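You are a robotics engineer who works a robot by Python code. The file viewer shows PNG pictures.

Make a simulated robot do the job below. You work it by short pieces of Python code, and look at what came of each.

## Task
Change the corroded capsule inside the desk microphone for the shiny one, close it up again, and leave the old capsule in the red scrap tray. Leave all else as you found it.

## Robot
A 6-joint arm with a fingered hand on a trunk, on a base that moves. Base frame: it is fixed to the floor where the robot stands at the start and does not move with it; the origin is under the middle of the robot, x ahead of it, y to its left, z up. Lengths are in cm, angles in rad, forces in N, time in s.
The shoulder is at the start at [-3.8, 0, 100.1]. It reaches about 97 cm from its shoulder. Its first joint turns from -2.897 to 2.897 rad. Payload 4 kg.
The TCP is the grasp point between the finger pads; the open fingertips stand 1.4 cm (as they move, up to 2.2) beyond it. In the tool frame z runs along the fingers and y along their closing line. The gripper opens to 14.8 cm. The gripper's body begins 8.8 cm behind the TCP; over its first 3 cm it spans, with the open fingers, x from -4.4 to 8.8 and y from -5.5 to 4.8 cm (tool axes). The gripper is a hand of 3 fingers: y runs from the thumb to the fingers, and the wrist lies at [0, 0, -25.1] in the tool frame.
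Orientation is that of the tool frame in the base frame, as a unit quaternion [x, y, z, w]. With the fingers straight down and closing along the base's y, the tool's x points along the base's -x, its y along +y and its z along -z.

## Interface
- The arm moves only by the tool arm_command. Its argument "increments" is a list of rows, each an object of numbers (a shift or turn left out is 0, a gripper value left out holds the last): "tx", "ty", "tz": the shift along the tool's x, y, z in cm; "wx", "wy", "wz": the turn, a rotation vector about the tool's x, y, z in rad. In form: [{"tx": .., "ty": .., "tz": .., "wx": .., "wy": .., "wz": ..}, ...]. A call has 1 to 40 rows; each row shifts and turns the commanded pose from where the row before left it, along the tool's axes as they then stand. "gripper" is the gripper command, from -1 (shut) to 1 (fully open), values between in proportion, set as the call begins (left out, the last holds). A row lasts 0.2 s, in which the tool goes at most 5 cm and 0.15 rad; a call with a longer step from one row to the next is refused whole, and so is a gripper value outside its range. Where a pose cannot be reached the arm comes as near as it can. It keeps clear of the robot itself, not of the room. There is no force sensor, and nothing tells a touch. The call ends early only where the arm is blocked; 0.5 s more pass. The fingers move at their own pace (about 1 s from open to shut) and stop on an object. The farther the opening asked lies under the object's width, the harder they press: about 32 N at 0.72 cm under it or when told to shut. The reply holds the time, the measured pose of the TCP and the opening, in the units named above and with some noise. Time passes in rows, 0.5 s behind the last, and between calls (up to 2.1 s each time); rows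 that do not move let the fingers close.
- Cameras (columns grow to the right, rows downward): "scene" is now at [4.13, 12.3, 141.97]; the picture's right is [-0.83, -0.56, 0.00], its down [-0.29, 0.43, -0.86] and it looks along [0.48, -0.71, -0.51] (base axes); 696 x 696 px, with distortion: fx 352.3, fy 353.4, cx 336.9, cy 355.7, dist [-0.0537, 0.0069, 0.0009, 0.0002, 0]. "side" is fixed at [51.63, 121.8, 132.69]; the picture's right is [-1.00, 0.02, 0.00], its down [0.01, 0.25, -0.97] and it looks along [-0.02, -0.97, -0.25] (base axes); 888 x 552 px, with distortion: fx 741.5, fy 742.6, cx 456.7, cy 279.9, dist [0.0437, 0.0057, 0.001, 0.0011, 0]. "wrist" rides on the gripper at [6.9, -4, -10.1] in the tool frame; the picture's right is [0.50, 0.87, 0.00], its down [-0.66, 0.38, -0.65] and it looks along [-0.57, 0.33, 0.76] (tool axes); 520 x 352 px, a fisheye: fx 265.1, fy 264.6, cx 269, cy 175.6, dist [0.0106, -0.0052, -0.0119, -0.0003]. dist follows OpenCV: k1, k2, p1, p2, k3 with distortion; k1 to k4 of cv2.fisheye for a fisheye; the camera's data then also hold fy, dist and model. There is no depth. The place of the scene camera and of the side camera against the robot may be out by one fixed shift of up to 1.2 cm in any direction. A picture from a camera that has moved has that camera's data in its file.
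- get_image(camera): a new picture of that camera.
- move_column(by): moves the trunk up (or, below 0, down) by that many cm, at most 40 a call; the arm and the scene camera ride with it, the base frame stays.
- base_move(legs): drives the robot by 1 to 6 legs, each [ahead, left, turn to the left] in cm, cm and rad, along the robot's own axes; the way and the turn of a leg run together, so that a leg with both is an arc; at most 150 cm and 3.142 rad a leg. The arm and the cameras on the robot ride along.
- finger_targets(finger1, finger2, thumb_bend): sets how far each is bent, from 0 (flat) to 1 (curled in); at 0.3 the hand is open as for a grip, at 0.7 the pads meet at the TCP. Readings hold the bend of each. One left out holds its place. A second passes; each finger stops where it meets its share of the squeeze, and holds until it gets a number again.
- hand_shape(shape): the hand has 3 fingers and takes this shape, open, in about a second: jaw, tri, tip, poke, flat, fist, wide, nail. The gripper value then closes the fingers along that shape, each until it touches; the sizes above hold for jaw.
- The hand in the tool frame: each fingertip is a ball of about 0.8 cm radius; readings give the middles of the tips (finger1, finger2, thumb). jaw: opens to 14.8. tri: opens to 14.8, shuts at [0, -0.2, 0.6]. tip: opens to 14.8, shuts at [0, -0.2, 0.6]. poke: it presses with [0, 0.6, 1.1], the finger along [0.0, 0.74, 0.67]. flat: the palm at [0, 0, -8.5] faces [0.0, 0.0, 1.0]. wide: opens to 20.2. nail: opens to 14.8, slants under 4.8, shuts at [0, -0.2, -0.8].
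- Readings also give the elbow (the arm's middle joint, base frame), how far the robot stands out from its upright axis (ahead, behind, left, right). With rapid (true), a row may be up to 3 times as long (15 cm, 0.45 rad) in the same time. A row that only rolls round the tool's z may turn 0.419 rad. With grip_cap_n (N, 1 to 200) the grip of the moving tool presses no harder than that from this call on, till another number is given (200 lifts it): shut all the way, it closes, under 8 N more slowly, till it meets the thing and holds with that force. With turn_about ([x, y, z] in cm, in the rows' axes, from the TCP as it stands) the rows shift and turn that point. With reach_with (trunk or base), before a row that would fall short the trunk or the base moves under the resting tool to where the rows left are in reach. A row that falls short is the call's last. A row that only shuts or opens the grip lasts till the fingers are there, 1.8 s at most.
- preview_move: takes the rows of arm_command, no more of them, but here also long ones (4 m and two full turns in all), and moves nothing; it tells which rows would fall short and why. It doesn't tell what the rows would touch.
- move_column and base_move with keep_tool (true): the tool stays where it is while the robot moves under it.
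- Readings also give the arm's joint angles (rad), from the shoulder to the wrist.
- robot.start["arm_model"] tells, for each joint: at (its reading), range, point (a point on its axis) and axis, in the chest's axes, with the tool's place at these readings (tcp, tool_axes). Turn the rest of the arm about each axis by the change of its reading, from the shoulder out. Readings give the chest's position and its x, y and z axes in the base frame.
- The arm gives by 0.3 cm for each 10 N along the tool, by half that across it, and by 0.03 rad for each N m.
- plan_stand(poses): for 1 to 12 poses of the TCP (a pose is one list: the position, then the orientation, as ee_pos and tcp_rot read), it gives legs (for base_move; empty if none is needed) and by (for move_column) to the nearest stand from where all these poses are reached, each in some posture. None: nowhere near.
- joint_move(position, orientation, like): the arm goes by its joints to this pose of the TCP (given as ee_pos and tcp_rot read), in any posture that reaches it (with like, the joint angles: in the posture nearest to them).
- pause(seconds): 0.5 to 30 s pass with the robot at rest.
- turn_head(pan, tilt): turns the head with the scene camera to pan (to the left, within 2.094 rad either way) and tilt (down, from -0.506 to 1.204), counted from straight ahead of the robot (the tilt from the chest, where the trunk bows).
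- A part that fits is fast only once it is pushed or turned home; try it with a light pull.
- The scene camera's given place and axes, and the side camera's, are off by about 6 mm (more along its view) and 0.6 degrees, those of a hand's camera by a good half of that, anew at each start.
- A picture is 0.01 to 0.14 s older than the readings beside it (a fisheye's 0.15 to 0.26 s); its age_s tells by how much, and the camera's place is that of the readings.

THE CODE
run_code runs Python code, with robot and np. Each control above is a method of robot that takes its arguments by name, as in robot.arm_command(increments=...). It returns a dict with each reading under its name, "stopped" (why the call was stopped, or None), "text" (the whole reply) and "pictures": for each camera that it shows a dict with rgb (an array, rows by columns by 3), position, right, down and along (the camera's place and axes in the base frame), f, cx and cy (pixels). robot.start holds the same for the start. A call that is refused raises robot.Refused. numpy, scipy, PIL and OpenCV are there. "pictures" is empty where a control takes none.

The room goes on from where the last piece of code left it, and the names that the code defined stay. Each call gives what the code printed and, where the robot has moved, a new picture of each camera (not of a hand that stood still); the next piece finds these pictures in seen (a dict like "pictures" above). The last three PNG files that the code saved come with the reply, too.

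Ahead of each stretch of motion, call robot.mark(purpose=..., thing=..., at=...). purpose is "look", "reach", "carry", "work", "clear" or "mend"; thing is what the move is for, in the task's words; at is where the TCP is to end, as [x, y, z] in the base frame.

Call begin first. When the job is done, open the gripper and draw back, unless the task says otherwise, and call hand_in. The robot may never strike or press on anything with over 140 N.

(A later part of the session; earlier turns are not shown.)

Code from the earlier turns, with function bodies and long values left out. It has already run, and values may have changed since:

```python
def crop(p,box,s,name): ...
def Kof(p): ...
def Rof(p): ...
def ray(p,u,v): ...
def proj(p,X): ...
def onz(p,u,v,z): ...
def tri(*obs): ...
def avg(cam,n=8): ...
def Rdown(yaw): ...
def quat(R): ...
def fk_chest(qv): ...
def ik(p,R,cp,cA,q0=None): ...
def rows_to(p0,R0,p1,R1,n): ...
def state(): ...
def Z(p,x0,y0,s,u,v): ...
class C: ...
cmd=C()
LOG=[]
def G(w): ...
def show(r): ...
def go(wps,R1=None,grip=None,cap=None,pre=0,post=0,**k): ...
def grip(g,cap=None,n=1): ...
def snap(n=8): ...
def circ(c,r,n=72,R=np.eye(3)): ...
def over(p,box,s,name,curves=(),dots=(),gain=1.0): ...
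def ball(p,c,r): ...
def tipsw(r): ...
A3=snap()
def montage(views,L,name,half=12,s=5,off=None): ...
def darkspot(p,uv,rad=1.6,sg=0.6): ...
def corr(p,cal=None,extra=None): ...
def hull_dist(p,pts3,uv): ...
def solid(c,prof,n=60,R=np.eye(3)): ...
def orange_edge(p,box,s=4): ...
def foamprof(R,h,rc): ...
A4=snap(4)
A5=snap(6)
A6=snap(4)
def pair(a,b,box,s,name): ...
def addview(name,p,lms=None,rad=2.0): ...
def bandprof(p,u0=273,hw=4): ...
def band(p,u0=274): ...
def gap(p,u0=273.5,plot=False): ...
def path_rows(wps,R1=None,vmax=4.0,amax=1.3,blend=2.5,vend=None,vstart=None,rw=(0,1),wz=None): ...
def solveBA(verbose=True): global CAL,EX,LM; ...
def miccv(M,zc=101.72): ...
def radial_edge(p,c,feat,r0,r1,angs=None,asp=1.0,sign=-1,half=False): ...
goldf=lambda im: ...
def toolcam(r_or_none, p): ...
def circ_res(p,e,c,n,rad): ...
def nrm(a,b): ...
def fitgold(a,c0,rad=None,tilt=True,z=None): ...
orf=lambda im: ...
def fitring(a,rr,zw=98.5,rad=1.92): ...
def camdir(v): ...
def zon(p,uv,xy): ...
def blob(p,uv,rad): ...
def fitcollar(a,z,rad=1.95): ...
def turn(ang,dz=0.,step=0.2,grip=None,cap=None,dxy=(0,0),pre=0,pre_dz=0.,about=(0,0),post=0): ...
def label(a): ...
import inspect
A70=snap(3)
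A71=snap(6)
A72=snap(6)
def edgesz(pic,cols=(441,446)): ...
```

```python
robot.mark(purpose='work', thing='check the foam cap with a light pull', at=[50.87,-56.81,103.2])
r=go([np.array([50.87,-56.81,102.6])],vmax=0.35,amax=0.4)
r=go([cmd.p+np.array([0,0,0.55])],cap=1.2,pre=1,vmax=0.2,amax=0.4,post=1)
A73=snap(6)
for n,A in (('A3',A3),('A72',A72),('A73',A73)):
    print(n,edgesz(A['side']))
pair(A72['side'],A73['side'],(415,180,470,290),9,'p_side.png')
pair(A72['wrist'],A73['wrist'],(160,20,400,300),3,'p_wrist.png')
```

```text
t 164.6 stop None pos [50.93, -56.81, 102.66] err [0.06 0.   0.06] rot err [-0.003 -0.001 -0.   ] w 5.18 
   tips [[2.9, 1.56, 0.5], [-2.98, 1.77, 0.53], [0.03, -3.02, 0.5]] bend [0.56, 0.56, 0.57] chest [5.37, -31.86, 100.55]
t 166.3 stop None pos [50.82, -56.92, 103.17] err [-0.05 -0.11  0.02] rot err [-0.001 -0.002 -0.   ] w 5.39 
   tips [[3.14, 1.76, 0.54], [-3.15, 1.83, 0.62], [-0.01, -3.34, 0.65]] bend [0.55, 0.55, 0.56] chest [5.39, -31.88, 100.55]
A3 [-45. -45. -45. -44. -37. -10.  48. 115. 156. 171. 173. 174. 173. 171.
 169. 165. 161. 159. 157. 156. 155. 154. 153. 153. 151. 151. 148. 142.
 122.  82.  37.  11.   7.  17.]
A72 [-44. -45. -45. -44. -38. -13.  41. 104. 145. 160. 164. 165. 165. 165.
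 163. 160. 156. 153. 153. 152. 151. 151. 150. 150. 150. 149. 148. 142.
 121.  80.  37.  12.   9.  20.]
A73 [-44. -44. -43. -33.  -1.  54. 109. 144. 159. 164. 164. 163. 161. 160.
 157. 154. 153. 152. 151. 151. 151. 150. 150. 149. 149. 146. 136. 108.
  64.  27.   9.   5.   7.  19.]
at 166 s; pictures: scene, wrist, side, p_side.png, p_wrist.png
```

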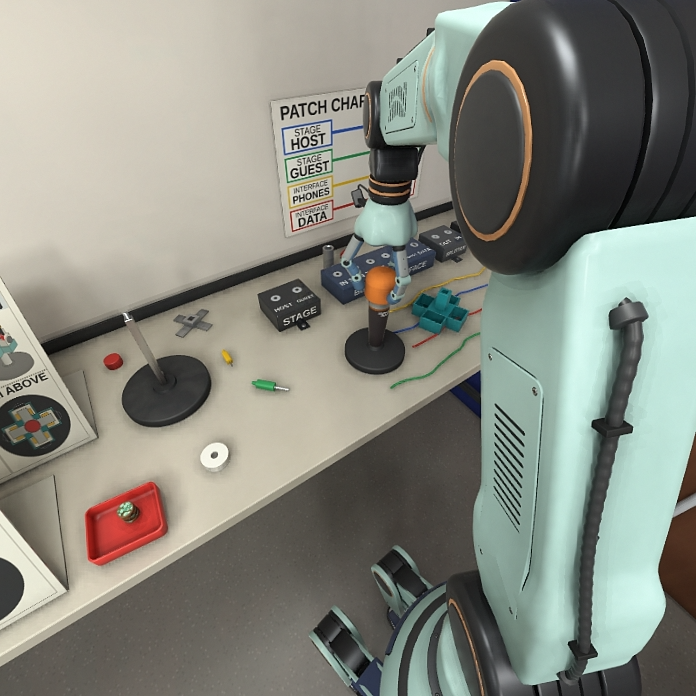

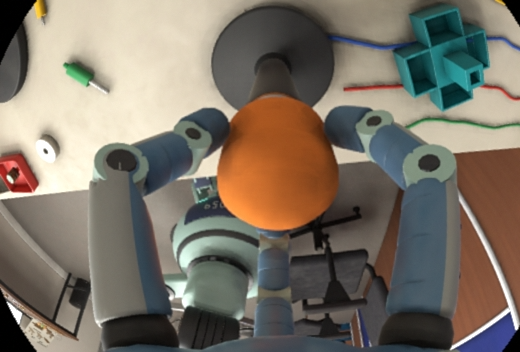

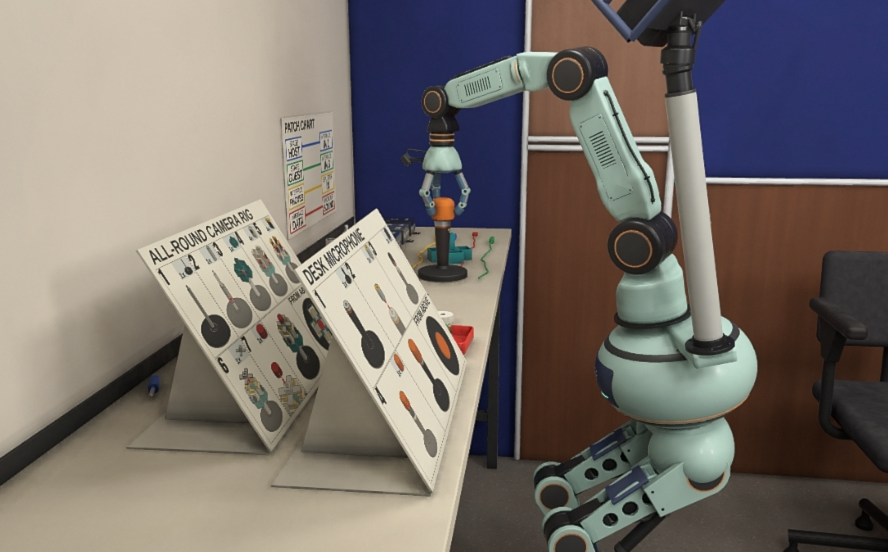

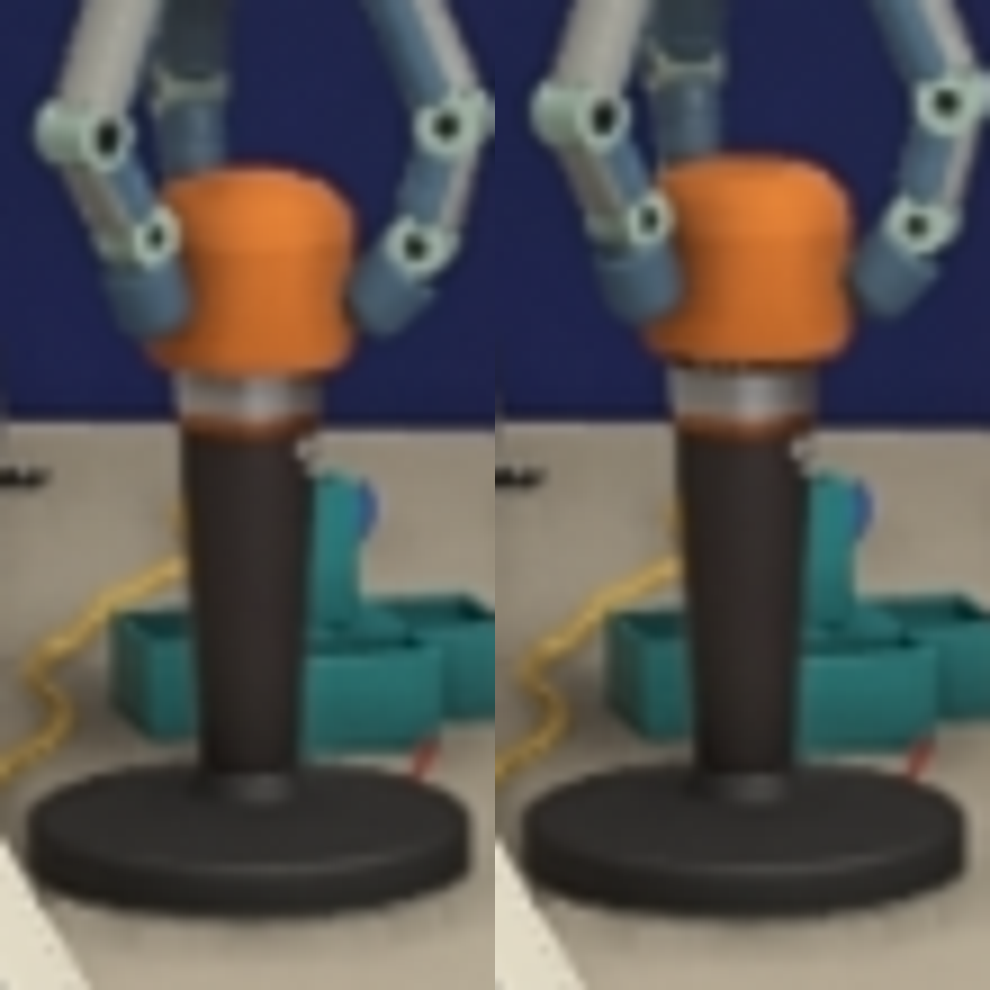

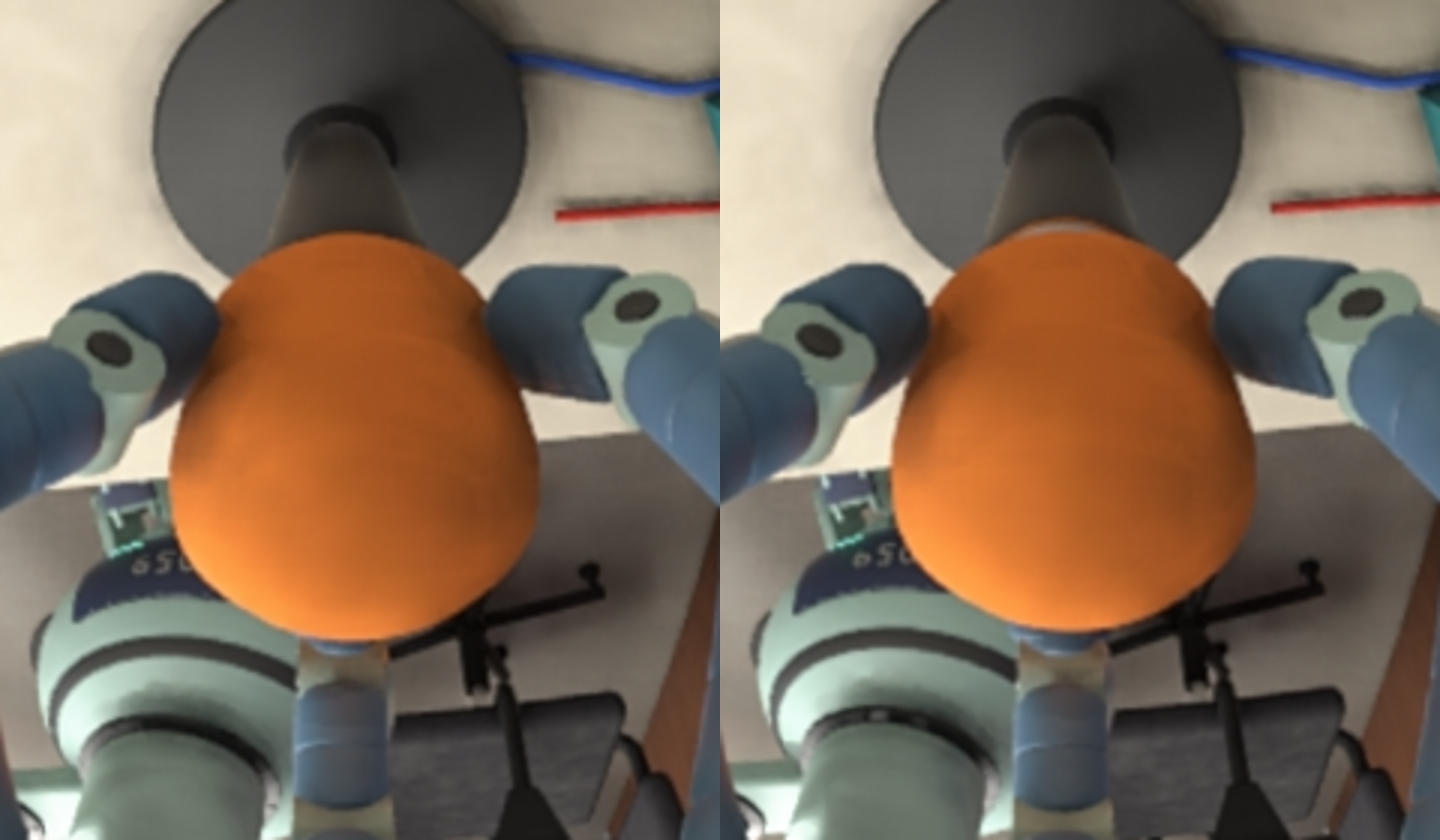

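```python
print(len(LOG))
for i,r in enumerate(LOG[:12]):
    print(i, r['text'][:420].replace('\n',' | '))
    print()
for n in ['A3','A4','A5','A6','A7','A8']:
    if n in globals():
        print(n,edgesz(globals()[n]['side']), np.round(globals()[n]['wrist']['position'],2))
```

```text
78
0 time: 9.5 | ee_pos: [50.78, -57.36, 110.46] | tcp_rot: [-0.128, 0.992, 0.0, -0.001] | grip_width: 9.33 | shape: jaw | bend: [0.45, 0.45, 0.45] | fingertips: [[4.69, 2.89, 0.65], [-4.77, 2.83, 0.59], [0.05, -5.47, 0.63]] | joint angles: [0.623, 0.138, 0.0, 1.353, 0.112, 1.491, -2.457] | elbow: [22.68, -37.38, 134.54] | joints allow a turn about the tool's z of: [5.411, -0.524] | trunk travel left (down, up): [-15.0, 16.7] | robot x, y, hea

1 time: 11.0 | ee_pos: [50.53, -57.0, 102.56] | tcp_rot: [-0.128, 0.992, 0.0, -0.001] | grip_width: 9.33 | shape: jaw | bend: [0.45, 0.45, 0.45] | fingertips: [[4.69, 2.89, 0.65], [-4.77, 2.83, 0.59], [0.05, -5.47, 0.63]] | joint angles: [0.6, 0.143, 0.0, 1.571, 0.115, 1.267, -2.459] | elbow: [22.69, -37.21, 134.52] | joints allow a turn about the tool's z of: [5.411, -0.524] | trunk travel left (down, up): [-15.0, 16.7] | robot x, y, headi

2 time: 13.1 | ee_pos: [50.54, -57.01, 102.56] | tcp_rot: [-0.128, 0.992, 0.0, -0.001] | grip_width: 5.27 | shape: jaw | bend: [0.57, 0.56, 0.56] | fingertips: [[2.87, 1.57, 0.51], [-2.97, 1.68, 0.47], [0.02, -3.24, 0.61]] | joint angles: [0.6, 0.143, 0.0, 1.571, 0.113, 1.267, -2.457] | elbow: [22.69, -37.21, 134.52] | joints allow a turn about the tool's z of: [5.411, -0.524] | trunk travel left (down, up): [-15.0, 16.7] | robot x, y, head

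3 time: 14.3 | ee_pos: [50.55, -57.0, 104.14] | tcp_rot: [-0.128, 0.992, 0.0, -0.001] | grip_width: 5.22 | shape: jaw | bend: [0.57, 0.56, 0.56] | fingertips: [[2.87, 1.57, 0.51], [-3.04, 1.83, 0.53], [-0.01, -3.22, 0.47]] | joint angles: [0.606, 0.14, 0.0, 1.531, 0.113, 1.311, -2.459] | elbow: [22.57, -37.37, 134.78] | joints allow a turn about the tool's z of: [5.411, -0.524] | trunk travel left (down, up): [-15.0, 16.7] | robot x, y, hea

4 time: 18.1 | ee_pos: [46.51, -43.62, 88.99] | tcp_rot: [-0.132, 0.991, 0.0, 0.0] | grip_width: 5.22 | shape: jaw | bend: [0.57, 0.56, 0.56] | fingertips: [[2.71, 1.64, 0.5], [-3.04, 1.83, 0.53], [-0.01, -3.22, 0.47]] | joint angles: [0.318, 0.052, 0.0, 2.105, 0.084, 0.798, -2.211] | elbow: [21.09, -33.44, 135.71] | joints allow a turn about the tool's z of: [5.236, -0.698] | trunk travel left (down, up): [-15.0, 16.7] | robot x, y, headin

5 time: 18.9 | ee_pos: [46.46, -43.68, 88.7] | tcp_rot: [-0.132, 0.991, 0.0, 0.0] | grip_width: 5.22 | shape: jaw | bend: [0.57, 0.56, 0.56] | fingertips: [[2.71, 1.64, 0.5], [-3.04, 1.83, 0.53], [-0.01, -3.22, 0.47]] | joint angles: [0.318, 0.059, 0.0, 2.11, 0.084, 0.787, -2.213] | elbow: [21.09, -33.86, 135.2] | joints allow a turn about the tool's z of: [5.236, -0.698] | trunk travel left (down, up): [-15.0, 16.7] | robot x, y, heading: 

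6 time: 20.1 | ee_pos: [46.46, -43.67, 88.71] | tcp_rot: [-0.132, 0.991, 0.0, 0.0] | grip_width: 7.79 | shape: jaw | bend: [0.49, 0.49, 0.49] | fingertips: [[4.07, 2.29, 0.44], [-4.1, 2.4, 0.6], [-0.03, -4.62, 0.59]] | joint angles: [0.318, 0.059, 0.0, 2.11, 0.084, 0.787, -2.213] | elbow: [21.09, -33.86, 135.2] | joints allow a turn about the tool's z of: [5.236, -0.698] | trunk travel left (down, up): [-15.0, 16.7] | robot x, y, heading: [

7 time: 23.2 | ee_pos: [50.41, -56.94, 107.09] | tcp_rot: [-0.132, 0.991, 0.001, 0.0] | grip_width: 7.83 | shape: jaw | bend: [0.49, 0.49, 0.49] | fingertips: [[4.07, 2.42, 0.54], [-4.02, 2.31, 0.6], [-0.03, -4.62, 0.59]] | joint angles: [0.613, 0.127, 0.0, 1.461, 0.113, 1.393, -2.466] | elbow: [22.03, -36.57, 134.73] | joints allow a turn about the tool's z of: [5.411, -0.524] | trunk travel left (down, up): [-15.0, 16.7] | robot x, y, hea

8 time: 24.6 | ee_pos: [50.65, -57.04, 101.45] | tcp_rot: [-0.132, 0.991, 0.001, 0.0] | grip_width: 5.9 | shape: jaw | bend: [0.54, 0.54, 0.54] | fingertips: [[3.2, 1.9, 0.63], [-3.26, 1.89, 0.64], [0.03, -3.8, 0.63]] | joint angles: [0.597, 0.155, 0.0, 1.588, 0.115, 1.237, -2.466] | elbow: [22.94, -37.33, 134.18] | joints allow a turn about the tool's z of: [5.411, -0.524] | trunk travel left (down, up): [-15.0, 16.7] | robot x, y, heading

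9 time: 26.3 | ee_pos: [50.7, -57.02, 101.44] | tcp_rot: [-0.132, 0.991, 0.0, 0.001] | grip_width: 3.31 | shape: jaw | bend: [0.61, 0.62, 0.61] | fingertips: [[2.25, 1.27, 0.44], [-2.11, 1.21, 0.57], [0.04, -2.34, 0.47]] | joint angles: [0.595, 0.155, 0.0, 1.588, 0.115, 1.236, -2.466] | elbow: [22.94, -37.33, 134.18] | joints allow a turn about the tool's z of: [5.411, -0.524] | trunk travel left (down, up): [-15.0, 16.7] | robot x, y, head

10 time: 27.6 | ee_pos: [50.51, -57.06, 101.8] | tcp_rot: [-0.132, 0.991, 0.0, 0.0] | grip_width: 3.23 | shape: jaw | bend: [0.61, 0.62, 0.61] | fingertips: [[2.26, 1.26, 0.59], [-1.95, 1.19, 0.6], [0.04, -2.34, 0.47]] | joint angles: [0.599, 0.15, 0.0, 1.581, 0.115, 1.248, -2.466] | elbow: [22.91, -37.32, 134.36] | joints allow a turn about the tool's z of: [5.411, -0.524] | trunk travel left (down, up): [-15.0, 16.7] | robot x, y, heading:

11 time: 28.9 | ee_pos: [50.86, -57.2, 101.44] | tcp_rot: [-0.132, 0.991, -0.001, 0.001] | grip_width: 3.23 | shape: jaw | bend: [0.61, 0.62, 0.61] | fingertips: [[2.24, 1.23, 0.62], [-1.97, 1.06, 0.62], [0.04, -2.34, 0.47]] | joint angles: [0.595, 0.155, 0.0, 1.585, 0.113, 1.234, -2.464] | elbow: [23.18, -37.11, 134.18] | joints allow a turn about the tool's z of: [5.411, -0.524] | trunk travel left (down, up): [-15.0, 16.7] | robot x, y, h

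A3 [-45. -45. -45. -44. -37. -10.  48. 115. 156. 171. 173. 174. 173. 171.
 169. 165. 161. 159. 157. 156. 155. 154. 153. 153. 151. 151. 148. 142.
 122.  82.  37.  11.   7.  17.] [ 45.12 -62.9  120.47]
A4 [-44. -44. -44. -43. -37. -13.  40. 103. 144. 160. 165. 167. 167. 166.
 164. 161. 157. 154. 153. 152. 152. 152. 151. 150. 149. 149. 147. 140.
 120.  80.  36.  11.   7.  17.] [ 44.89 -62.51 112.57]
A5 [-44. -44. -44. -43. -38. -15.  38. 101. 143. 158. 163. 165. 165. 164.
 163. 159. 155. 152. 151. 150. 150. 149. 148. 148. 148. 148. 147. 141.
 122.  82.  37.  11.   6.  16.] [ 44.9  -62.52 112.57]
A6 [ 52. 111. 147. 160. 165. 166. 166. 164. 162. 159. 155. 154. 152. 152.
 152. 151. 150. 149. 149. 149. 146. 136. 109.  66.  28.   9.   5.   5.
   6.   5.   4.   3.   6.  17.] [ 44.9  -62.64 114.12]
A7 [-44. -44. -44. -43. -43. -42. -41. -41. -42. -43. -43. -42. -36. -25.
 -12.  -4.  -1.  -1.  -0.   0.   1.   0.   0.   1.   1.   2.   3.   4.
   5.   5.   5.   5.   6.   9.] [ 40.9  -49.32  99.02]
A8 [-44. -44. -44. -44. -44. -43. -43. -42. -42. -42. -43. -42. -36. -24.
 -12.  -4.  -1.  -1.   0.   1.   0.   0.   0.   1.   2.   2.   3.   3.
   4.   4.   4.   4.   6.  11.] [ 40.9  -49.29  98.63]
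at 166 s; pictures: none, as the robot has not moved
```

```python
import cv2
from scipy import optimize, ndimage
def reg(a,b,box):
    x0,y0,x1,y1=box
    A=a['rgb'].astype(float); B=b['rgb'].astype(float)
    yy,xx=np.mgrid[y0:y1,x0:x1]
    Ap=A[y0:y1,x0:x1]
    Bs=[ndimage.spline_filter(B[y0-10:y1+10,x0-10:x1+10,c]) for c in range(3)]
    def f(p):
        w=np.stack([ndimage.map_coordinates(Bs[c],[yy-y0+10+p[1],xx-x0+10+p[0]],prefilter=False) for c in range(3)],-1)
        return (w*p[2]+p[3]-Ap).ravel()
    s=optimize.least_squares(f,[0,0,1,0],diff_step=None,x_scale=[1,1,0.1,10])
    return np.round(s.x[:2],2)
for n in ['A3','A5','A69','A70','A71','A72','A73']:
    A=globals()[n]['side']
    print(n,'base',reg(A4['side'],A,(416,272,470,285)),'ring',reg(A4['side'],A,(433,225,447,232)),'bg',reg(A4['side'],A,(468,228,500,250)),'foamtop',reg(A4['side'],A,(440,195,447,202)),'foambot',reg(A4['side'],A,(438,217,448,224)))
pair(A4['side'],A73['side'],(422,190,464,245),16,'p_side.png')
```

```text
A3 base [0.02 0.01] ring [-0.02  0.  ] bg [ 0.   -0.01] foamtop [0.99 0.09] foambot [-0.15  0.09]
A5 base [-0.01 -0.01] ring [ 0.01 -0.03] bg [-0.  0.] foamtop [1.1  0.11] foambot [0.07 0.09]
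A69 base [-0.09 -0.07] ring [-0.25 -0.02] bg [0. 0.] foamtop [ 7.14 -0.75] foambot [-0.6  -0.47]
A70 base [-0.09 -0.07] ring [-0.25 -0.02] bg [0. 0.] foamtop [ 7.14 -0.72] foambot [-0.58 -0.47]
A71 base [-0.13 -0.07] ring [-0.23 -0.03] bg [-0. -0.] foamtop [-0.98 -0.21] foambot [-0.48 -0.35]
A72 base [-0.13 -0.07] ring [-0.23 -0.04] bg [ 0. -0.] foamtop [-0.86 -0.02] foambot [-0.3  -0.02]
A73 base [-0.12 -0.07] ring [-0.23 -0.02] bg [0. 0.] foamtop [-0.93 -1.23] foambot [-1.2  -1.46]
at 166 s; pictures: p_side.png
```

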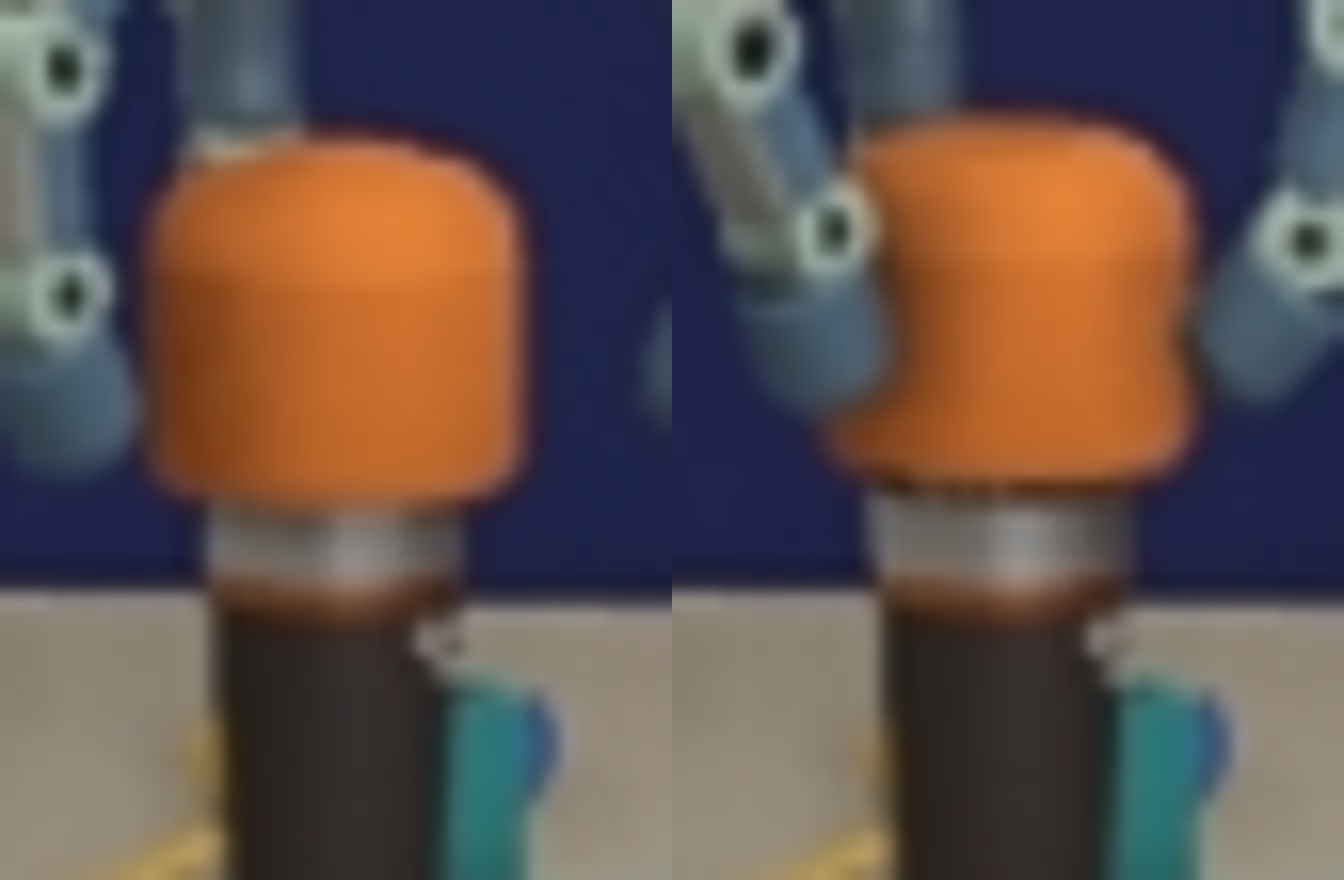

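```python
print('first pull, base shift',reg(A5['side'],A6['side'],(416,272,470,285)), reg(A5['side'],A6['side'],(433,225,447,232)))
robot.mark(purpose='mend', thing='press the foam cap home again after the test pull', at=[50.87,-56.81,102.7])
r=go([np.array([50.87,-56.81,101.9])],cap=25,pre=2,vmax=0.3,amax=0.4,post=1)
A74=snap(6)
def rep(n):
    A=globals()[n]['side']
    print(n,'base',reg(A4['side'],A,(416,272,470,285)),'ring',reg(A4['side'],A,(433,225,447,232)),'foamtop',reg(A4['side'],A,(440,195,447,202)),'foambot',reg(A4['side'],A,(438,217,448,224)))
    print(edgesz(A))
for n in ['A4','A72','A74']: rep(n)
pair(A4['side'],A74['side'],(422,190,464,245),16,'p_side.png')
```

```text
first pull, base shift [0.01 0.  ] [-0.06  0.05]
t 168.1 stop None pos [50.82, -56.82, 102.66] err [-0.05 -0.01  0.76] rot err [-0.002 -0.004  0.001] w 5.2 
   tips [[2.94, 1.61, 0.5], [-2.91, 1.65, 0.48], [0.04, -3.13, 0.48]] bend [0.57, 0.56, 0.57] chest [5.35, -31.83, 100.56]
A4 base [0. 0.] ring [0. 0.] foamtop [0. 0.] foambot [0. 0.]
[-44. -44. -44. -43. -37. -13.  40. 103. 144. 160. 165. 167. 167. 166.
 164. 161. 157. 154. 153. 152. 152. 152. 151. 150. 149. 149. 147. 140.
 120.  80.  36.  11.   7.  17.]
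A72 base [-0.13 -0.07] ring [-0.23 -0.04] foamtop [-0.86 -0.02] foambot [-0.3  -0.02]
[-44. -45. -45. -44. -38. -13.  41. 104. 145. 160. 164. 165. 165. 165.
 163. 160. 156. 153. 153. 152. 151. 151. 150. 150. 150. 149. 148. 142.
 121.  80.  37.  12.   9.  20.]
A74 base [-0.13 -0.07] ring [-0.22 -0.05] foamtop [-0.9  -0.01] foambot [-0.28  0.1 ]
[-44. -45. -45. -44. -38. -14.  39. 103. 143. 159. 163. 165. 165. 164.
 162. 159. 156. 153. 152. 152. 152. 151. 151. 150. 149. 149. 148. 142.
 123.  82.  37.  12.   8.  19.]
at 168 s; pictures: scene, wrist, side, p_side.png
```

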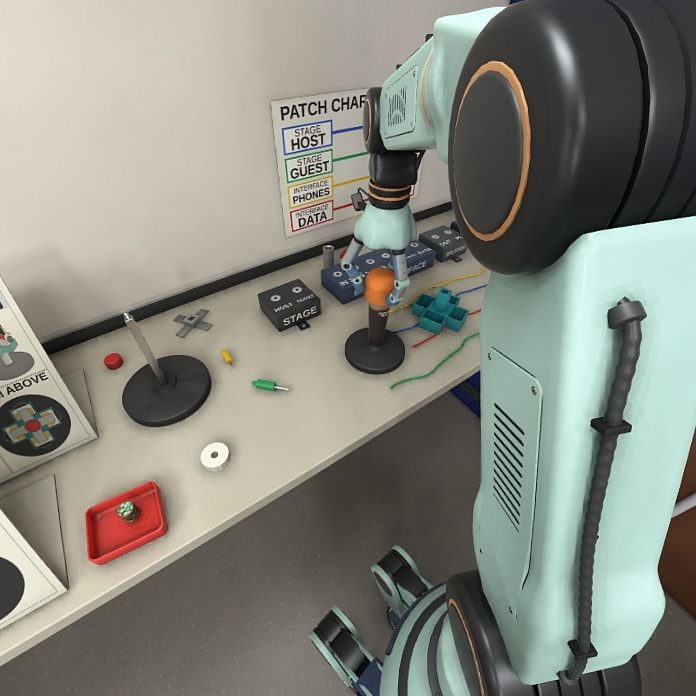

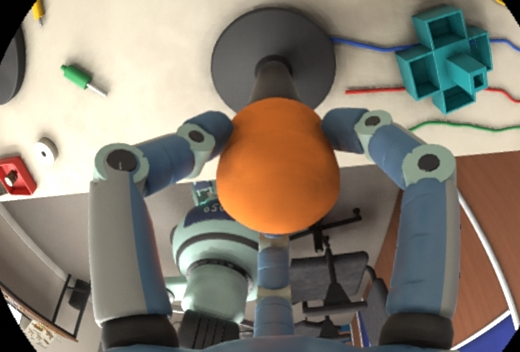

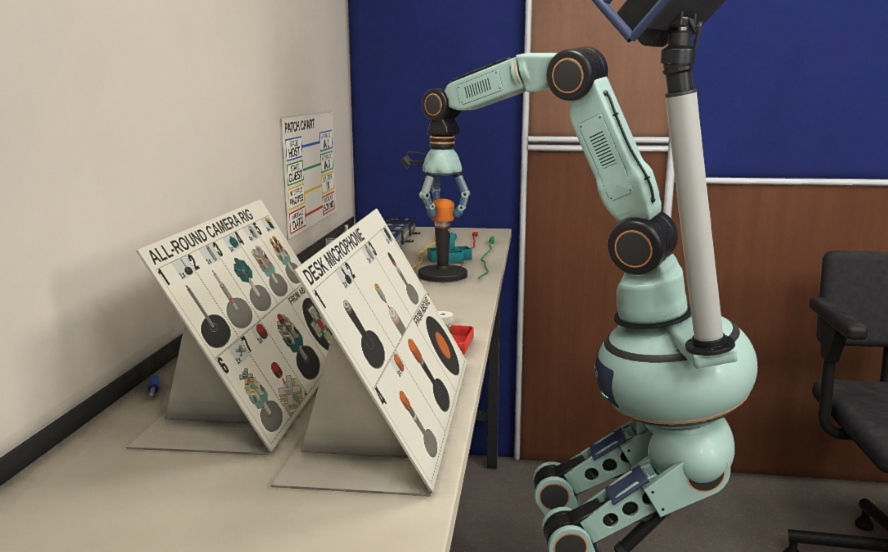

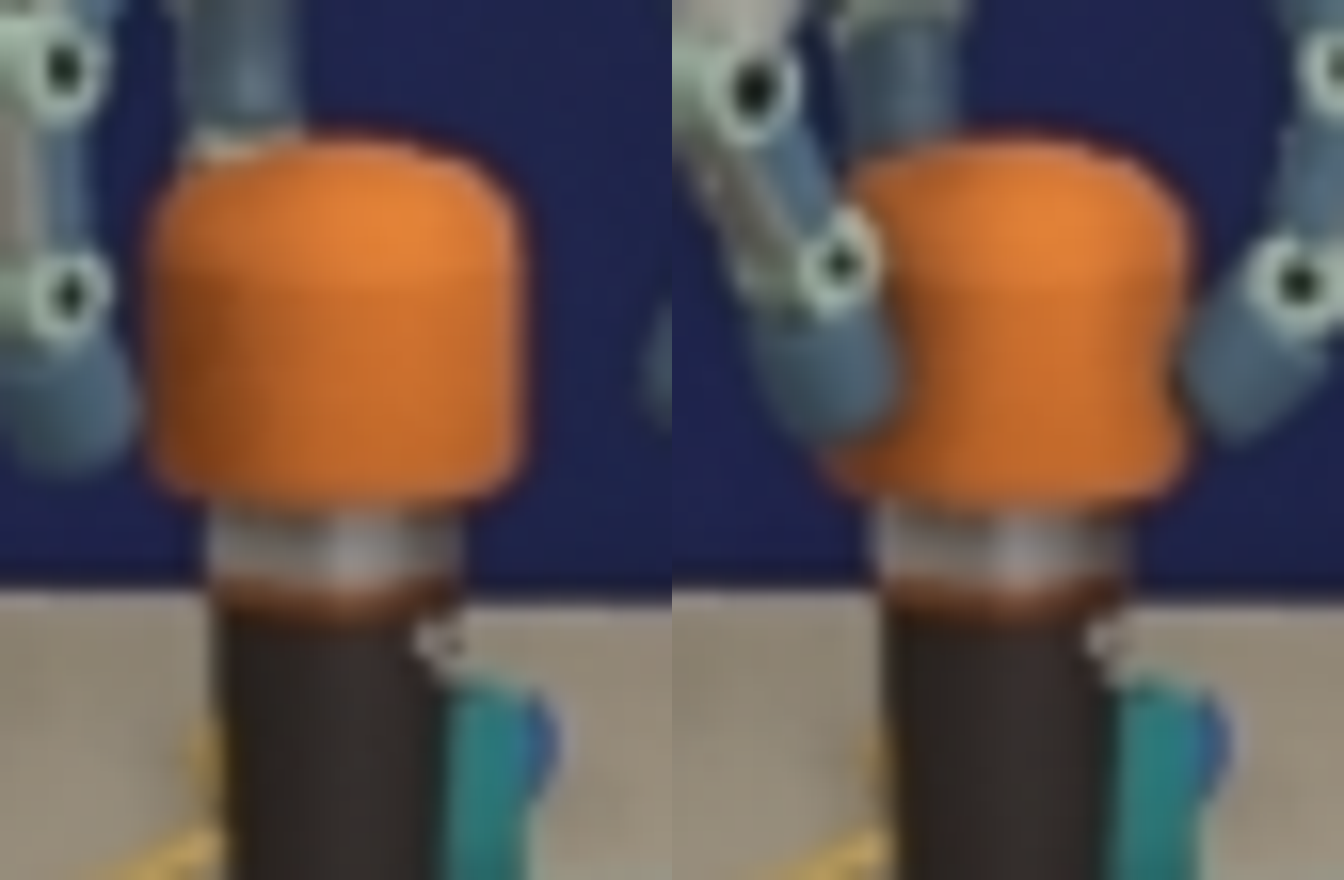

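```python
robot.mark(purpose='clear', thing='let go of the closed microphone and draw back', at=[41.0,-57.5,117.0])
r=go([np.array([50.87,-56.81,102.45])],vmax=0.4,amax=0.5)
r=go([np.array([50.87,-56.81,112.0]),np.array([41.0,-57.5,117.0])],grip=G(10.0),pre=3,vmax=2.6,amax=0.8,blend=3.0,post=1)
A75=snap(6)
for n in ['A4','A74','A75']: rep(n)
pair(A3['side'],A75['side'],(415,180,470,290),9,'p_side.png')
pair(A3['scene'],A75['scene'],(335,245,425,385),6,'p_scene.png')
pair(A3['scene'],A75['scene'],(0,200,500,640),1.6,'p_all.png') if False else pair(A3['scene'],A75['scene'],(40,220,500,590),2,'p_all.png')
```

```text
t 168.9 stop None pos [50.91, -56.93, 102.68] err [ 0.04 -0.12  0.23] rot err [-0.002 -0.004 -0.   ] w 5.2 
   tips [[2.94, 1.61, 0.5], [-2.91, 1.65, 0.48], [0.04, -3.13, 0.48]] bend [0.57, 0.56, 0.57] chest [5.39, -31.85, 100.55]
t 173.3 stop None pos [40.96, -57.67, 117.05] err [-0.04 -0.17  0.05] rot err [-0.001 -0.002 -0.   ] w 9.69 
   tips [[4.97, 2.91, 0.58], [-5.04, 2.77, 0.55], [0.04, -5.8, 0.63]] bend [0.43, 0.43, 0.44] chest [5.39, -31.88, 100.55]
A4 base [0. 0.] ring [0. 0.] foamtop [0. 0.] foambot [0. 0.]
[-44. -44. -44. -43. -37. -13.  40. 103. 144. 160. 165. 167. 167. 166.
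 164. 161. 157. 154. 153. 152. 152. 152. 151. 150. 149. 149. 147. 140.
 120.  80.  36.  11.   7.  17.]
A74 base [-0.13 -0.07] ring [-0.22 -0.05] foamtop [-0.9  -0.01] foambot [-0.28  0.1 ]
[-44. -45. -45. -44. -38. -14.  39. 103. 143. 159. 163. 165. 165. 164.
 162. 159. 156. 153. 152. 152. 152. 151. 151. 150. 149. 149. 148. 142.
 123.  82.  37.  12.   8.  19.]
A75 base [-0.1  -0.06] ring [-0.24 -0.04] foamtop [0.28 0.04] foambot [-0.5   0.02]
[-45. -45. -45. -44. -37.  -9.  49. 116. 158. 171. 174. 173. 173. 173.
 171. 167. 163. 160. 158. 157. 156. 155. 154. 152. 152. 151. 149. 143.
 122.  81.  36.  12.   8.  19.]
at 173 s; pictures: scene, wrist, side, p_side.png, p_scene.png, p_all.png
```

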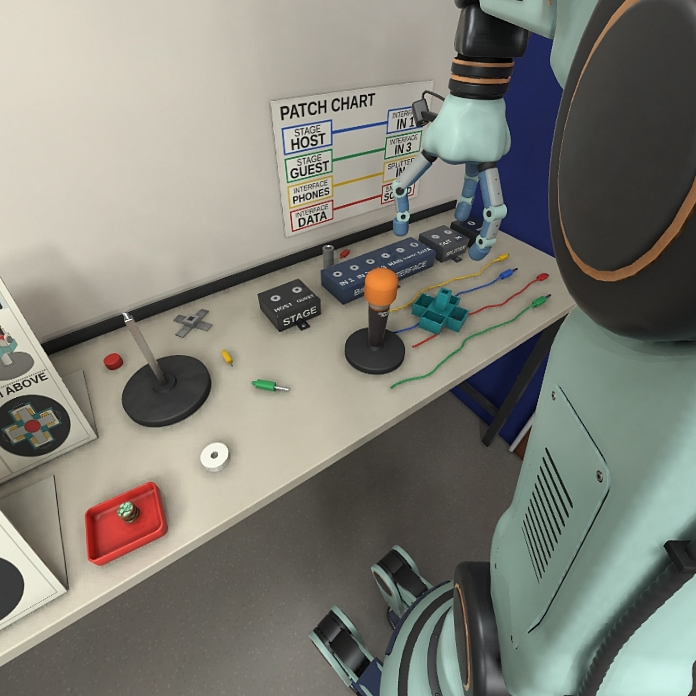

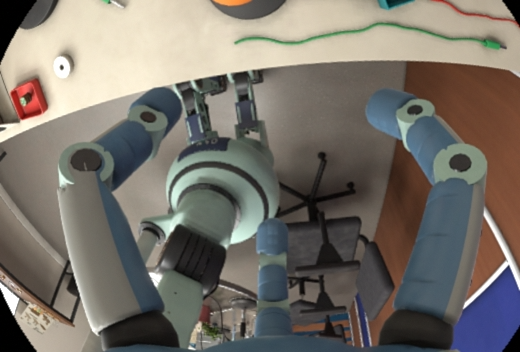

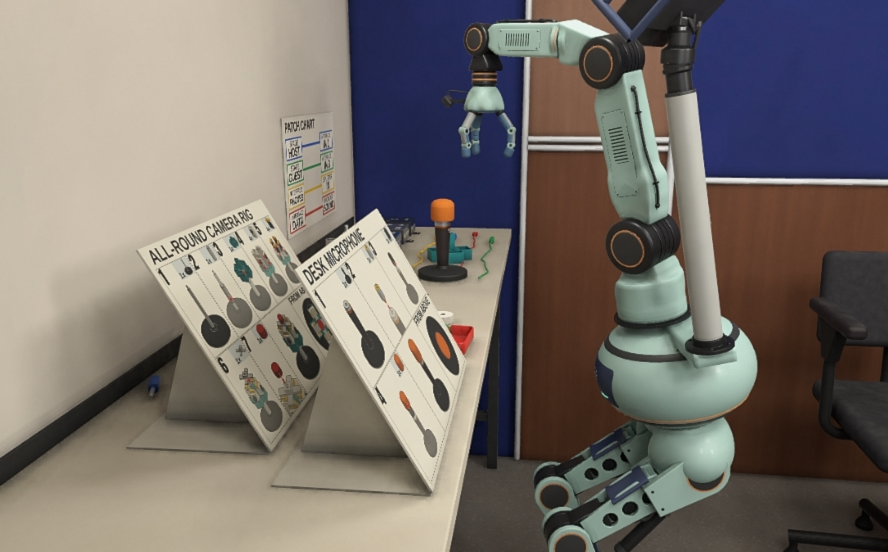

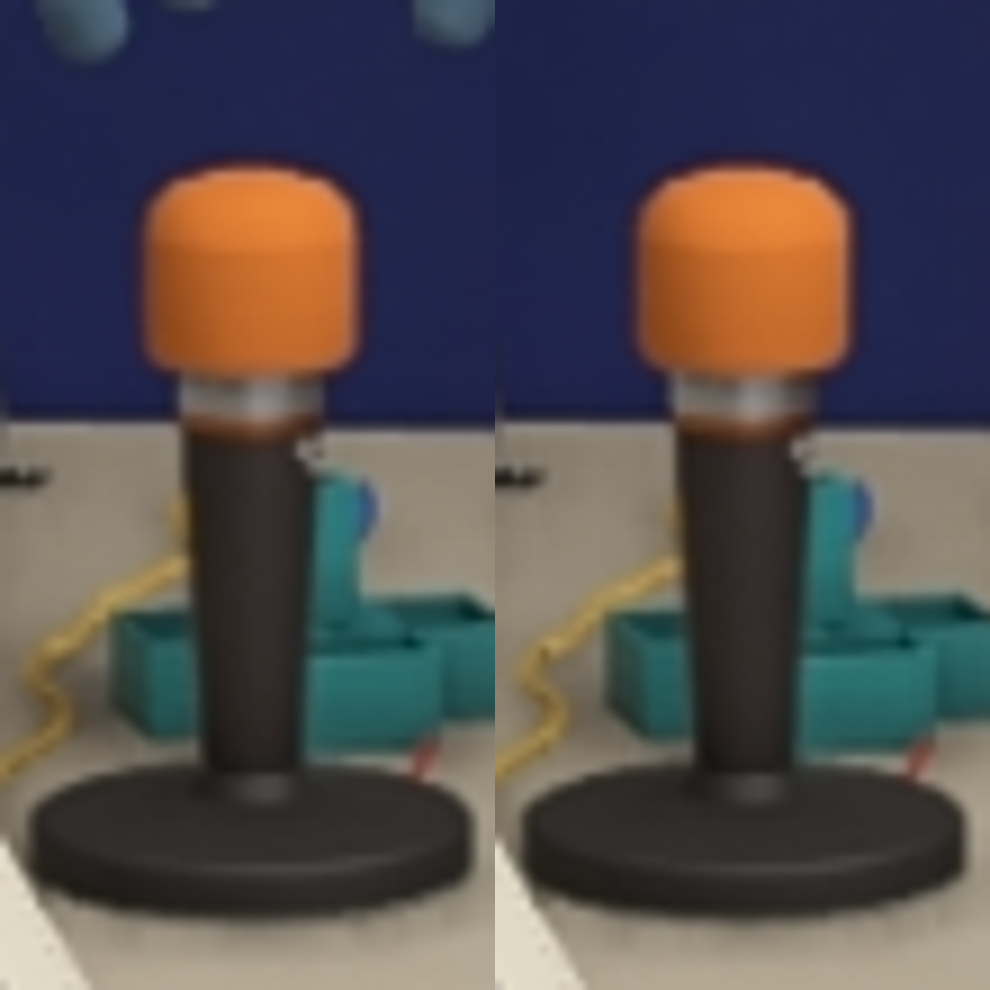

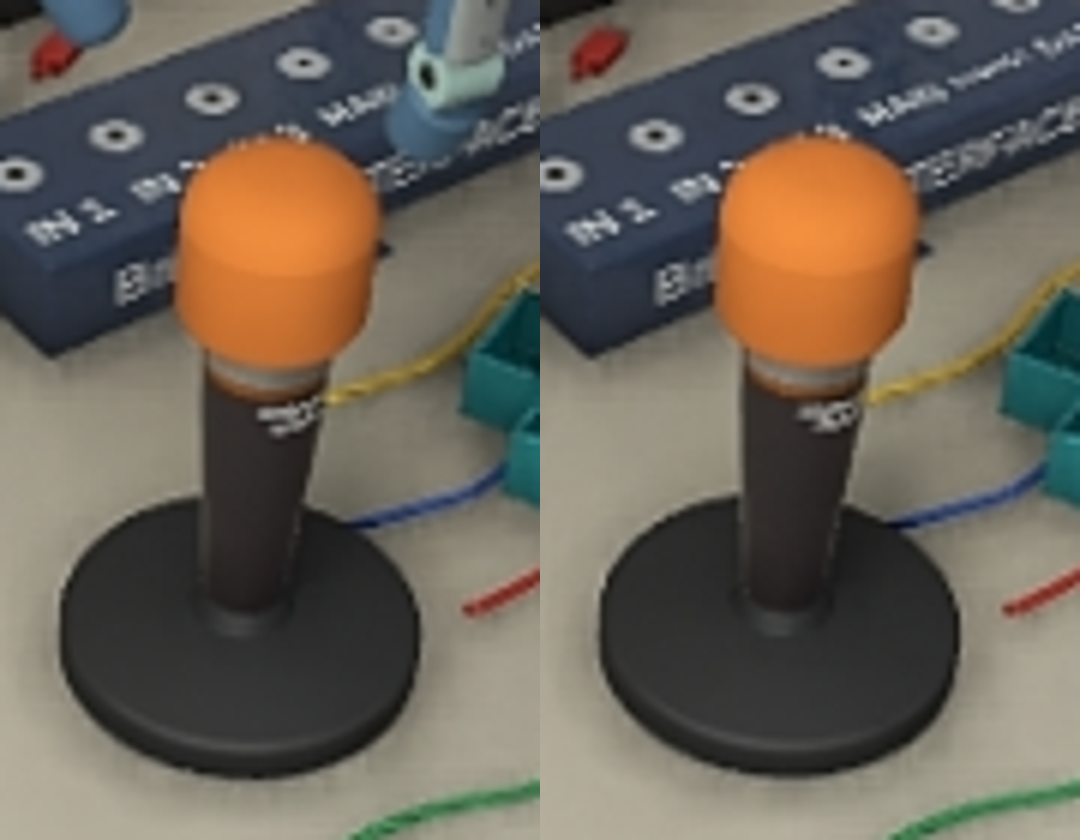

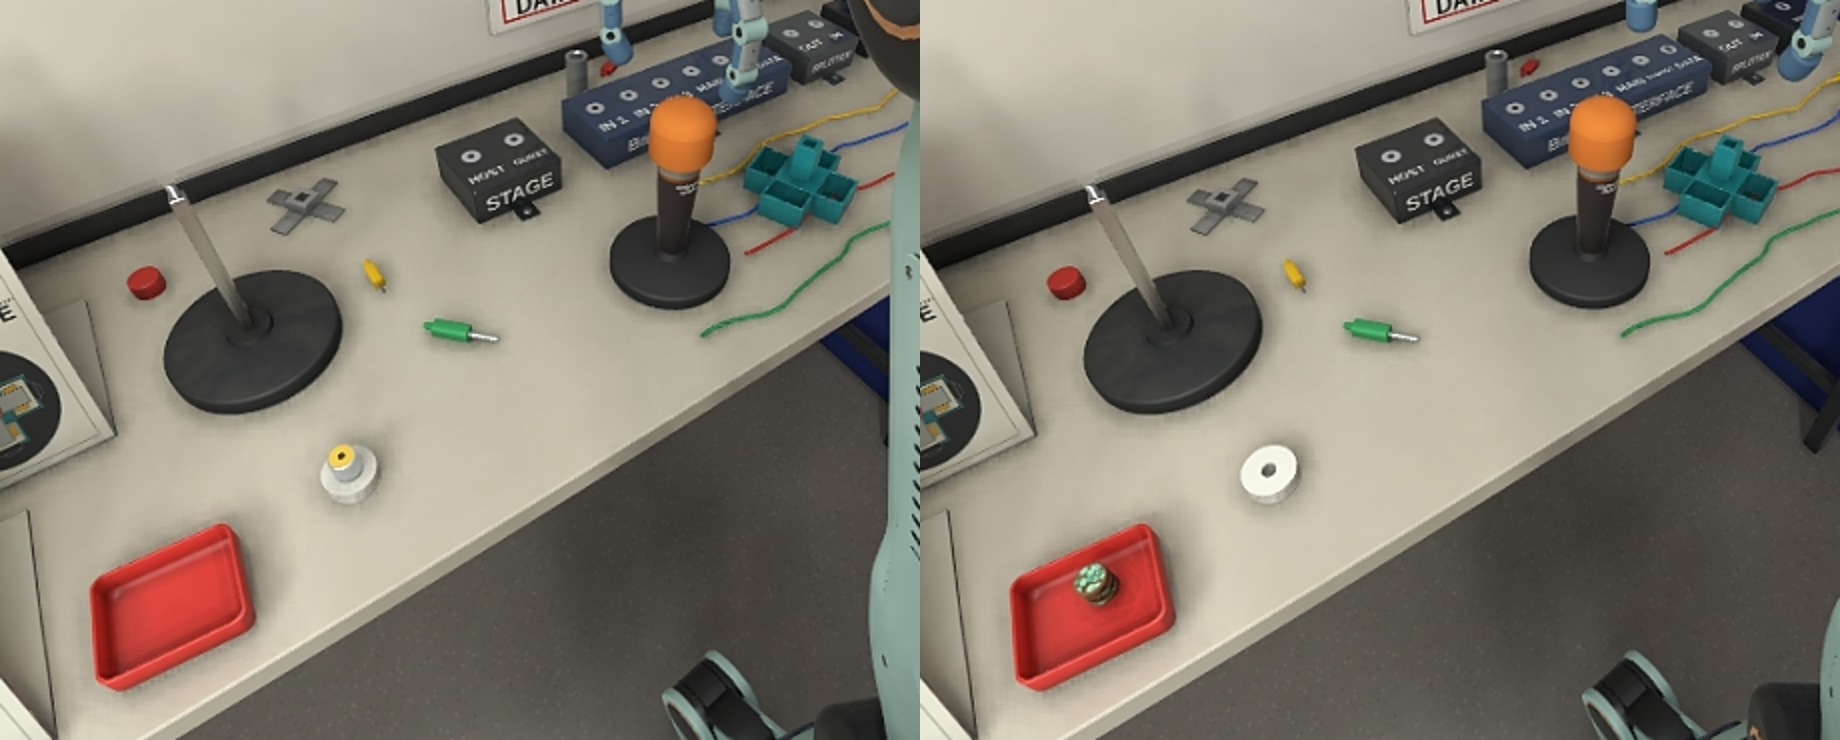

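Request:
hand_in()

```text
Handed in.
```

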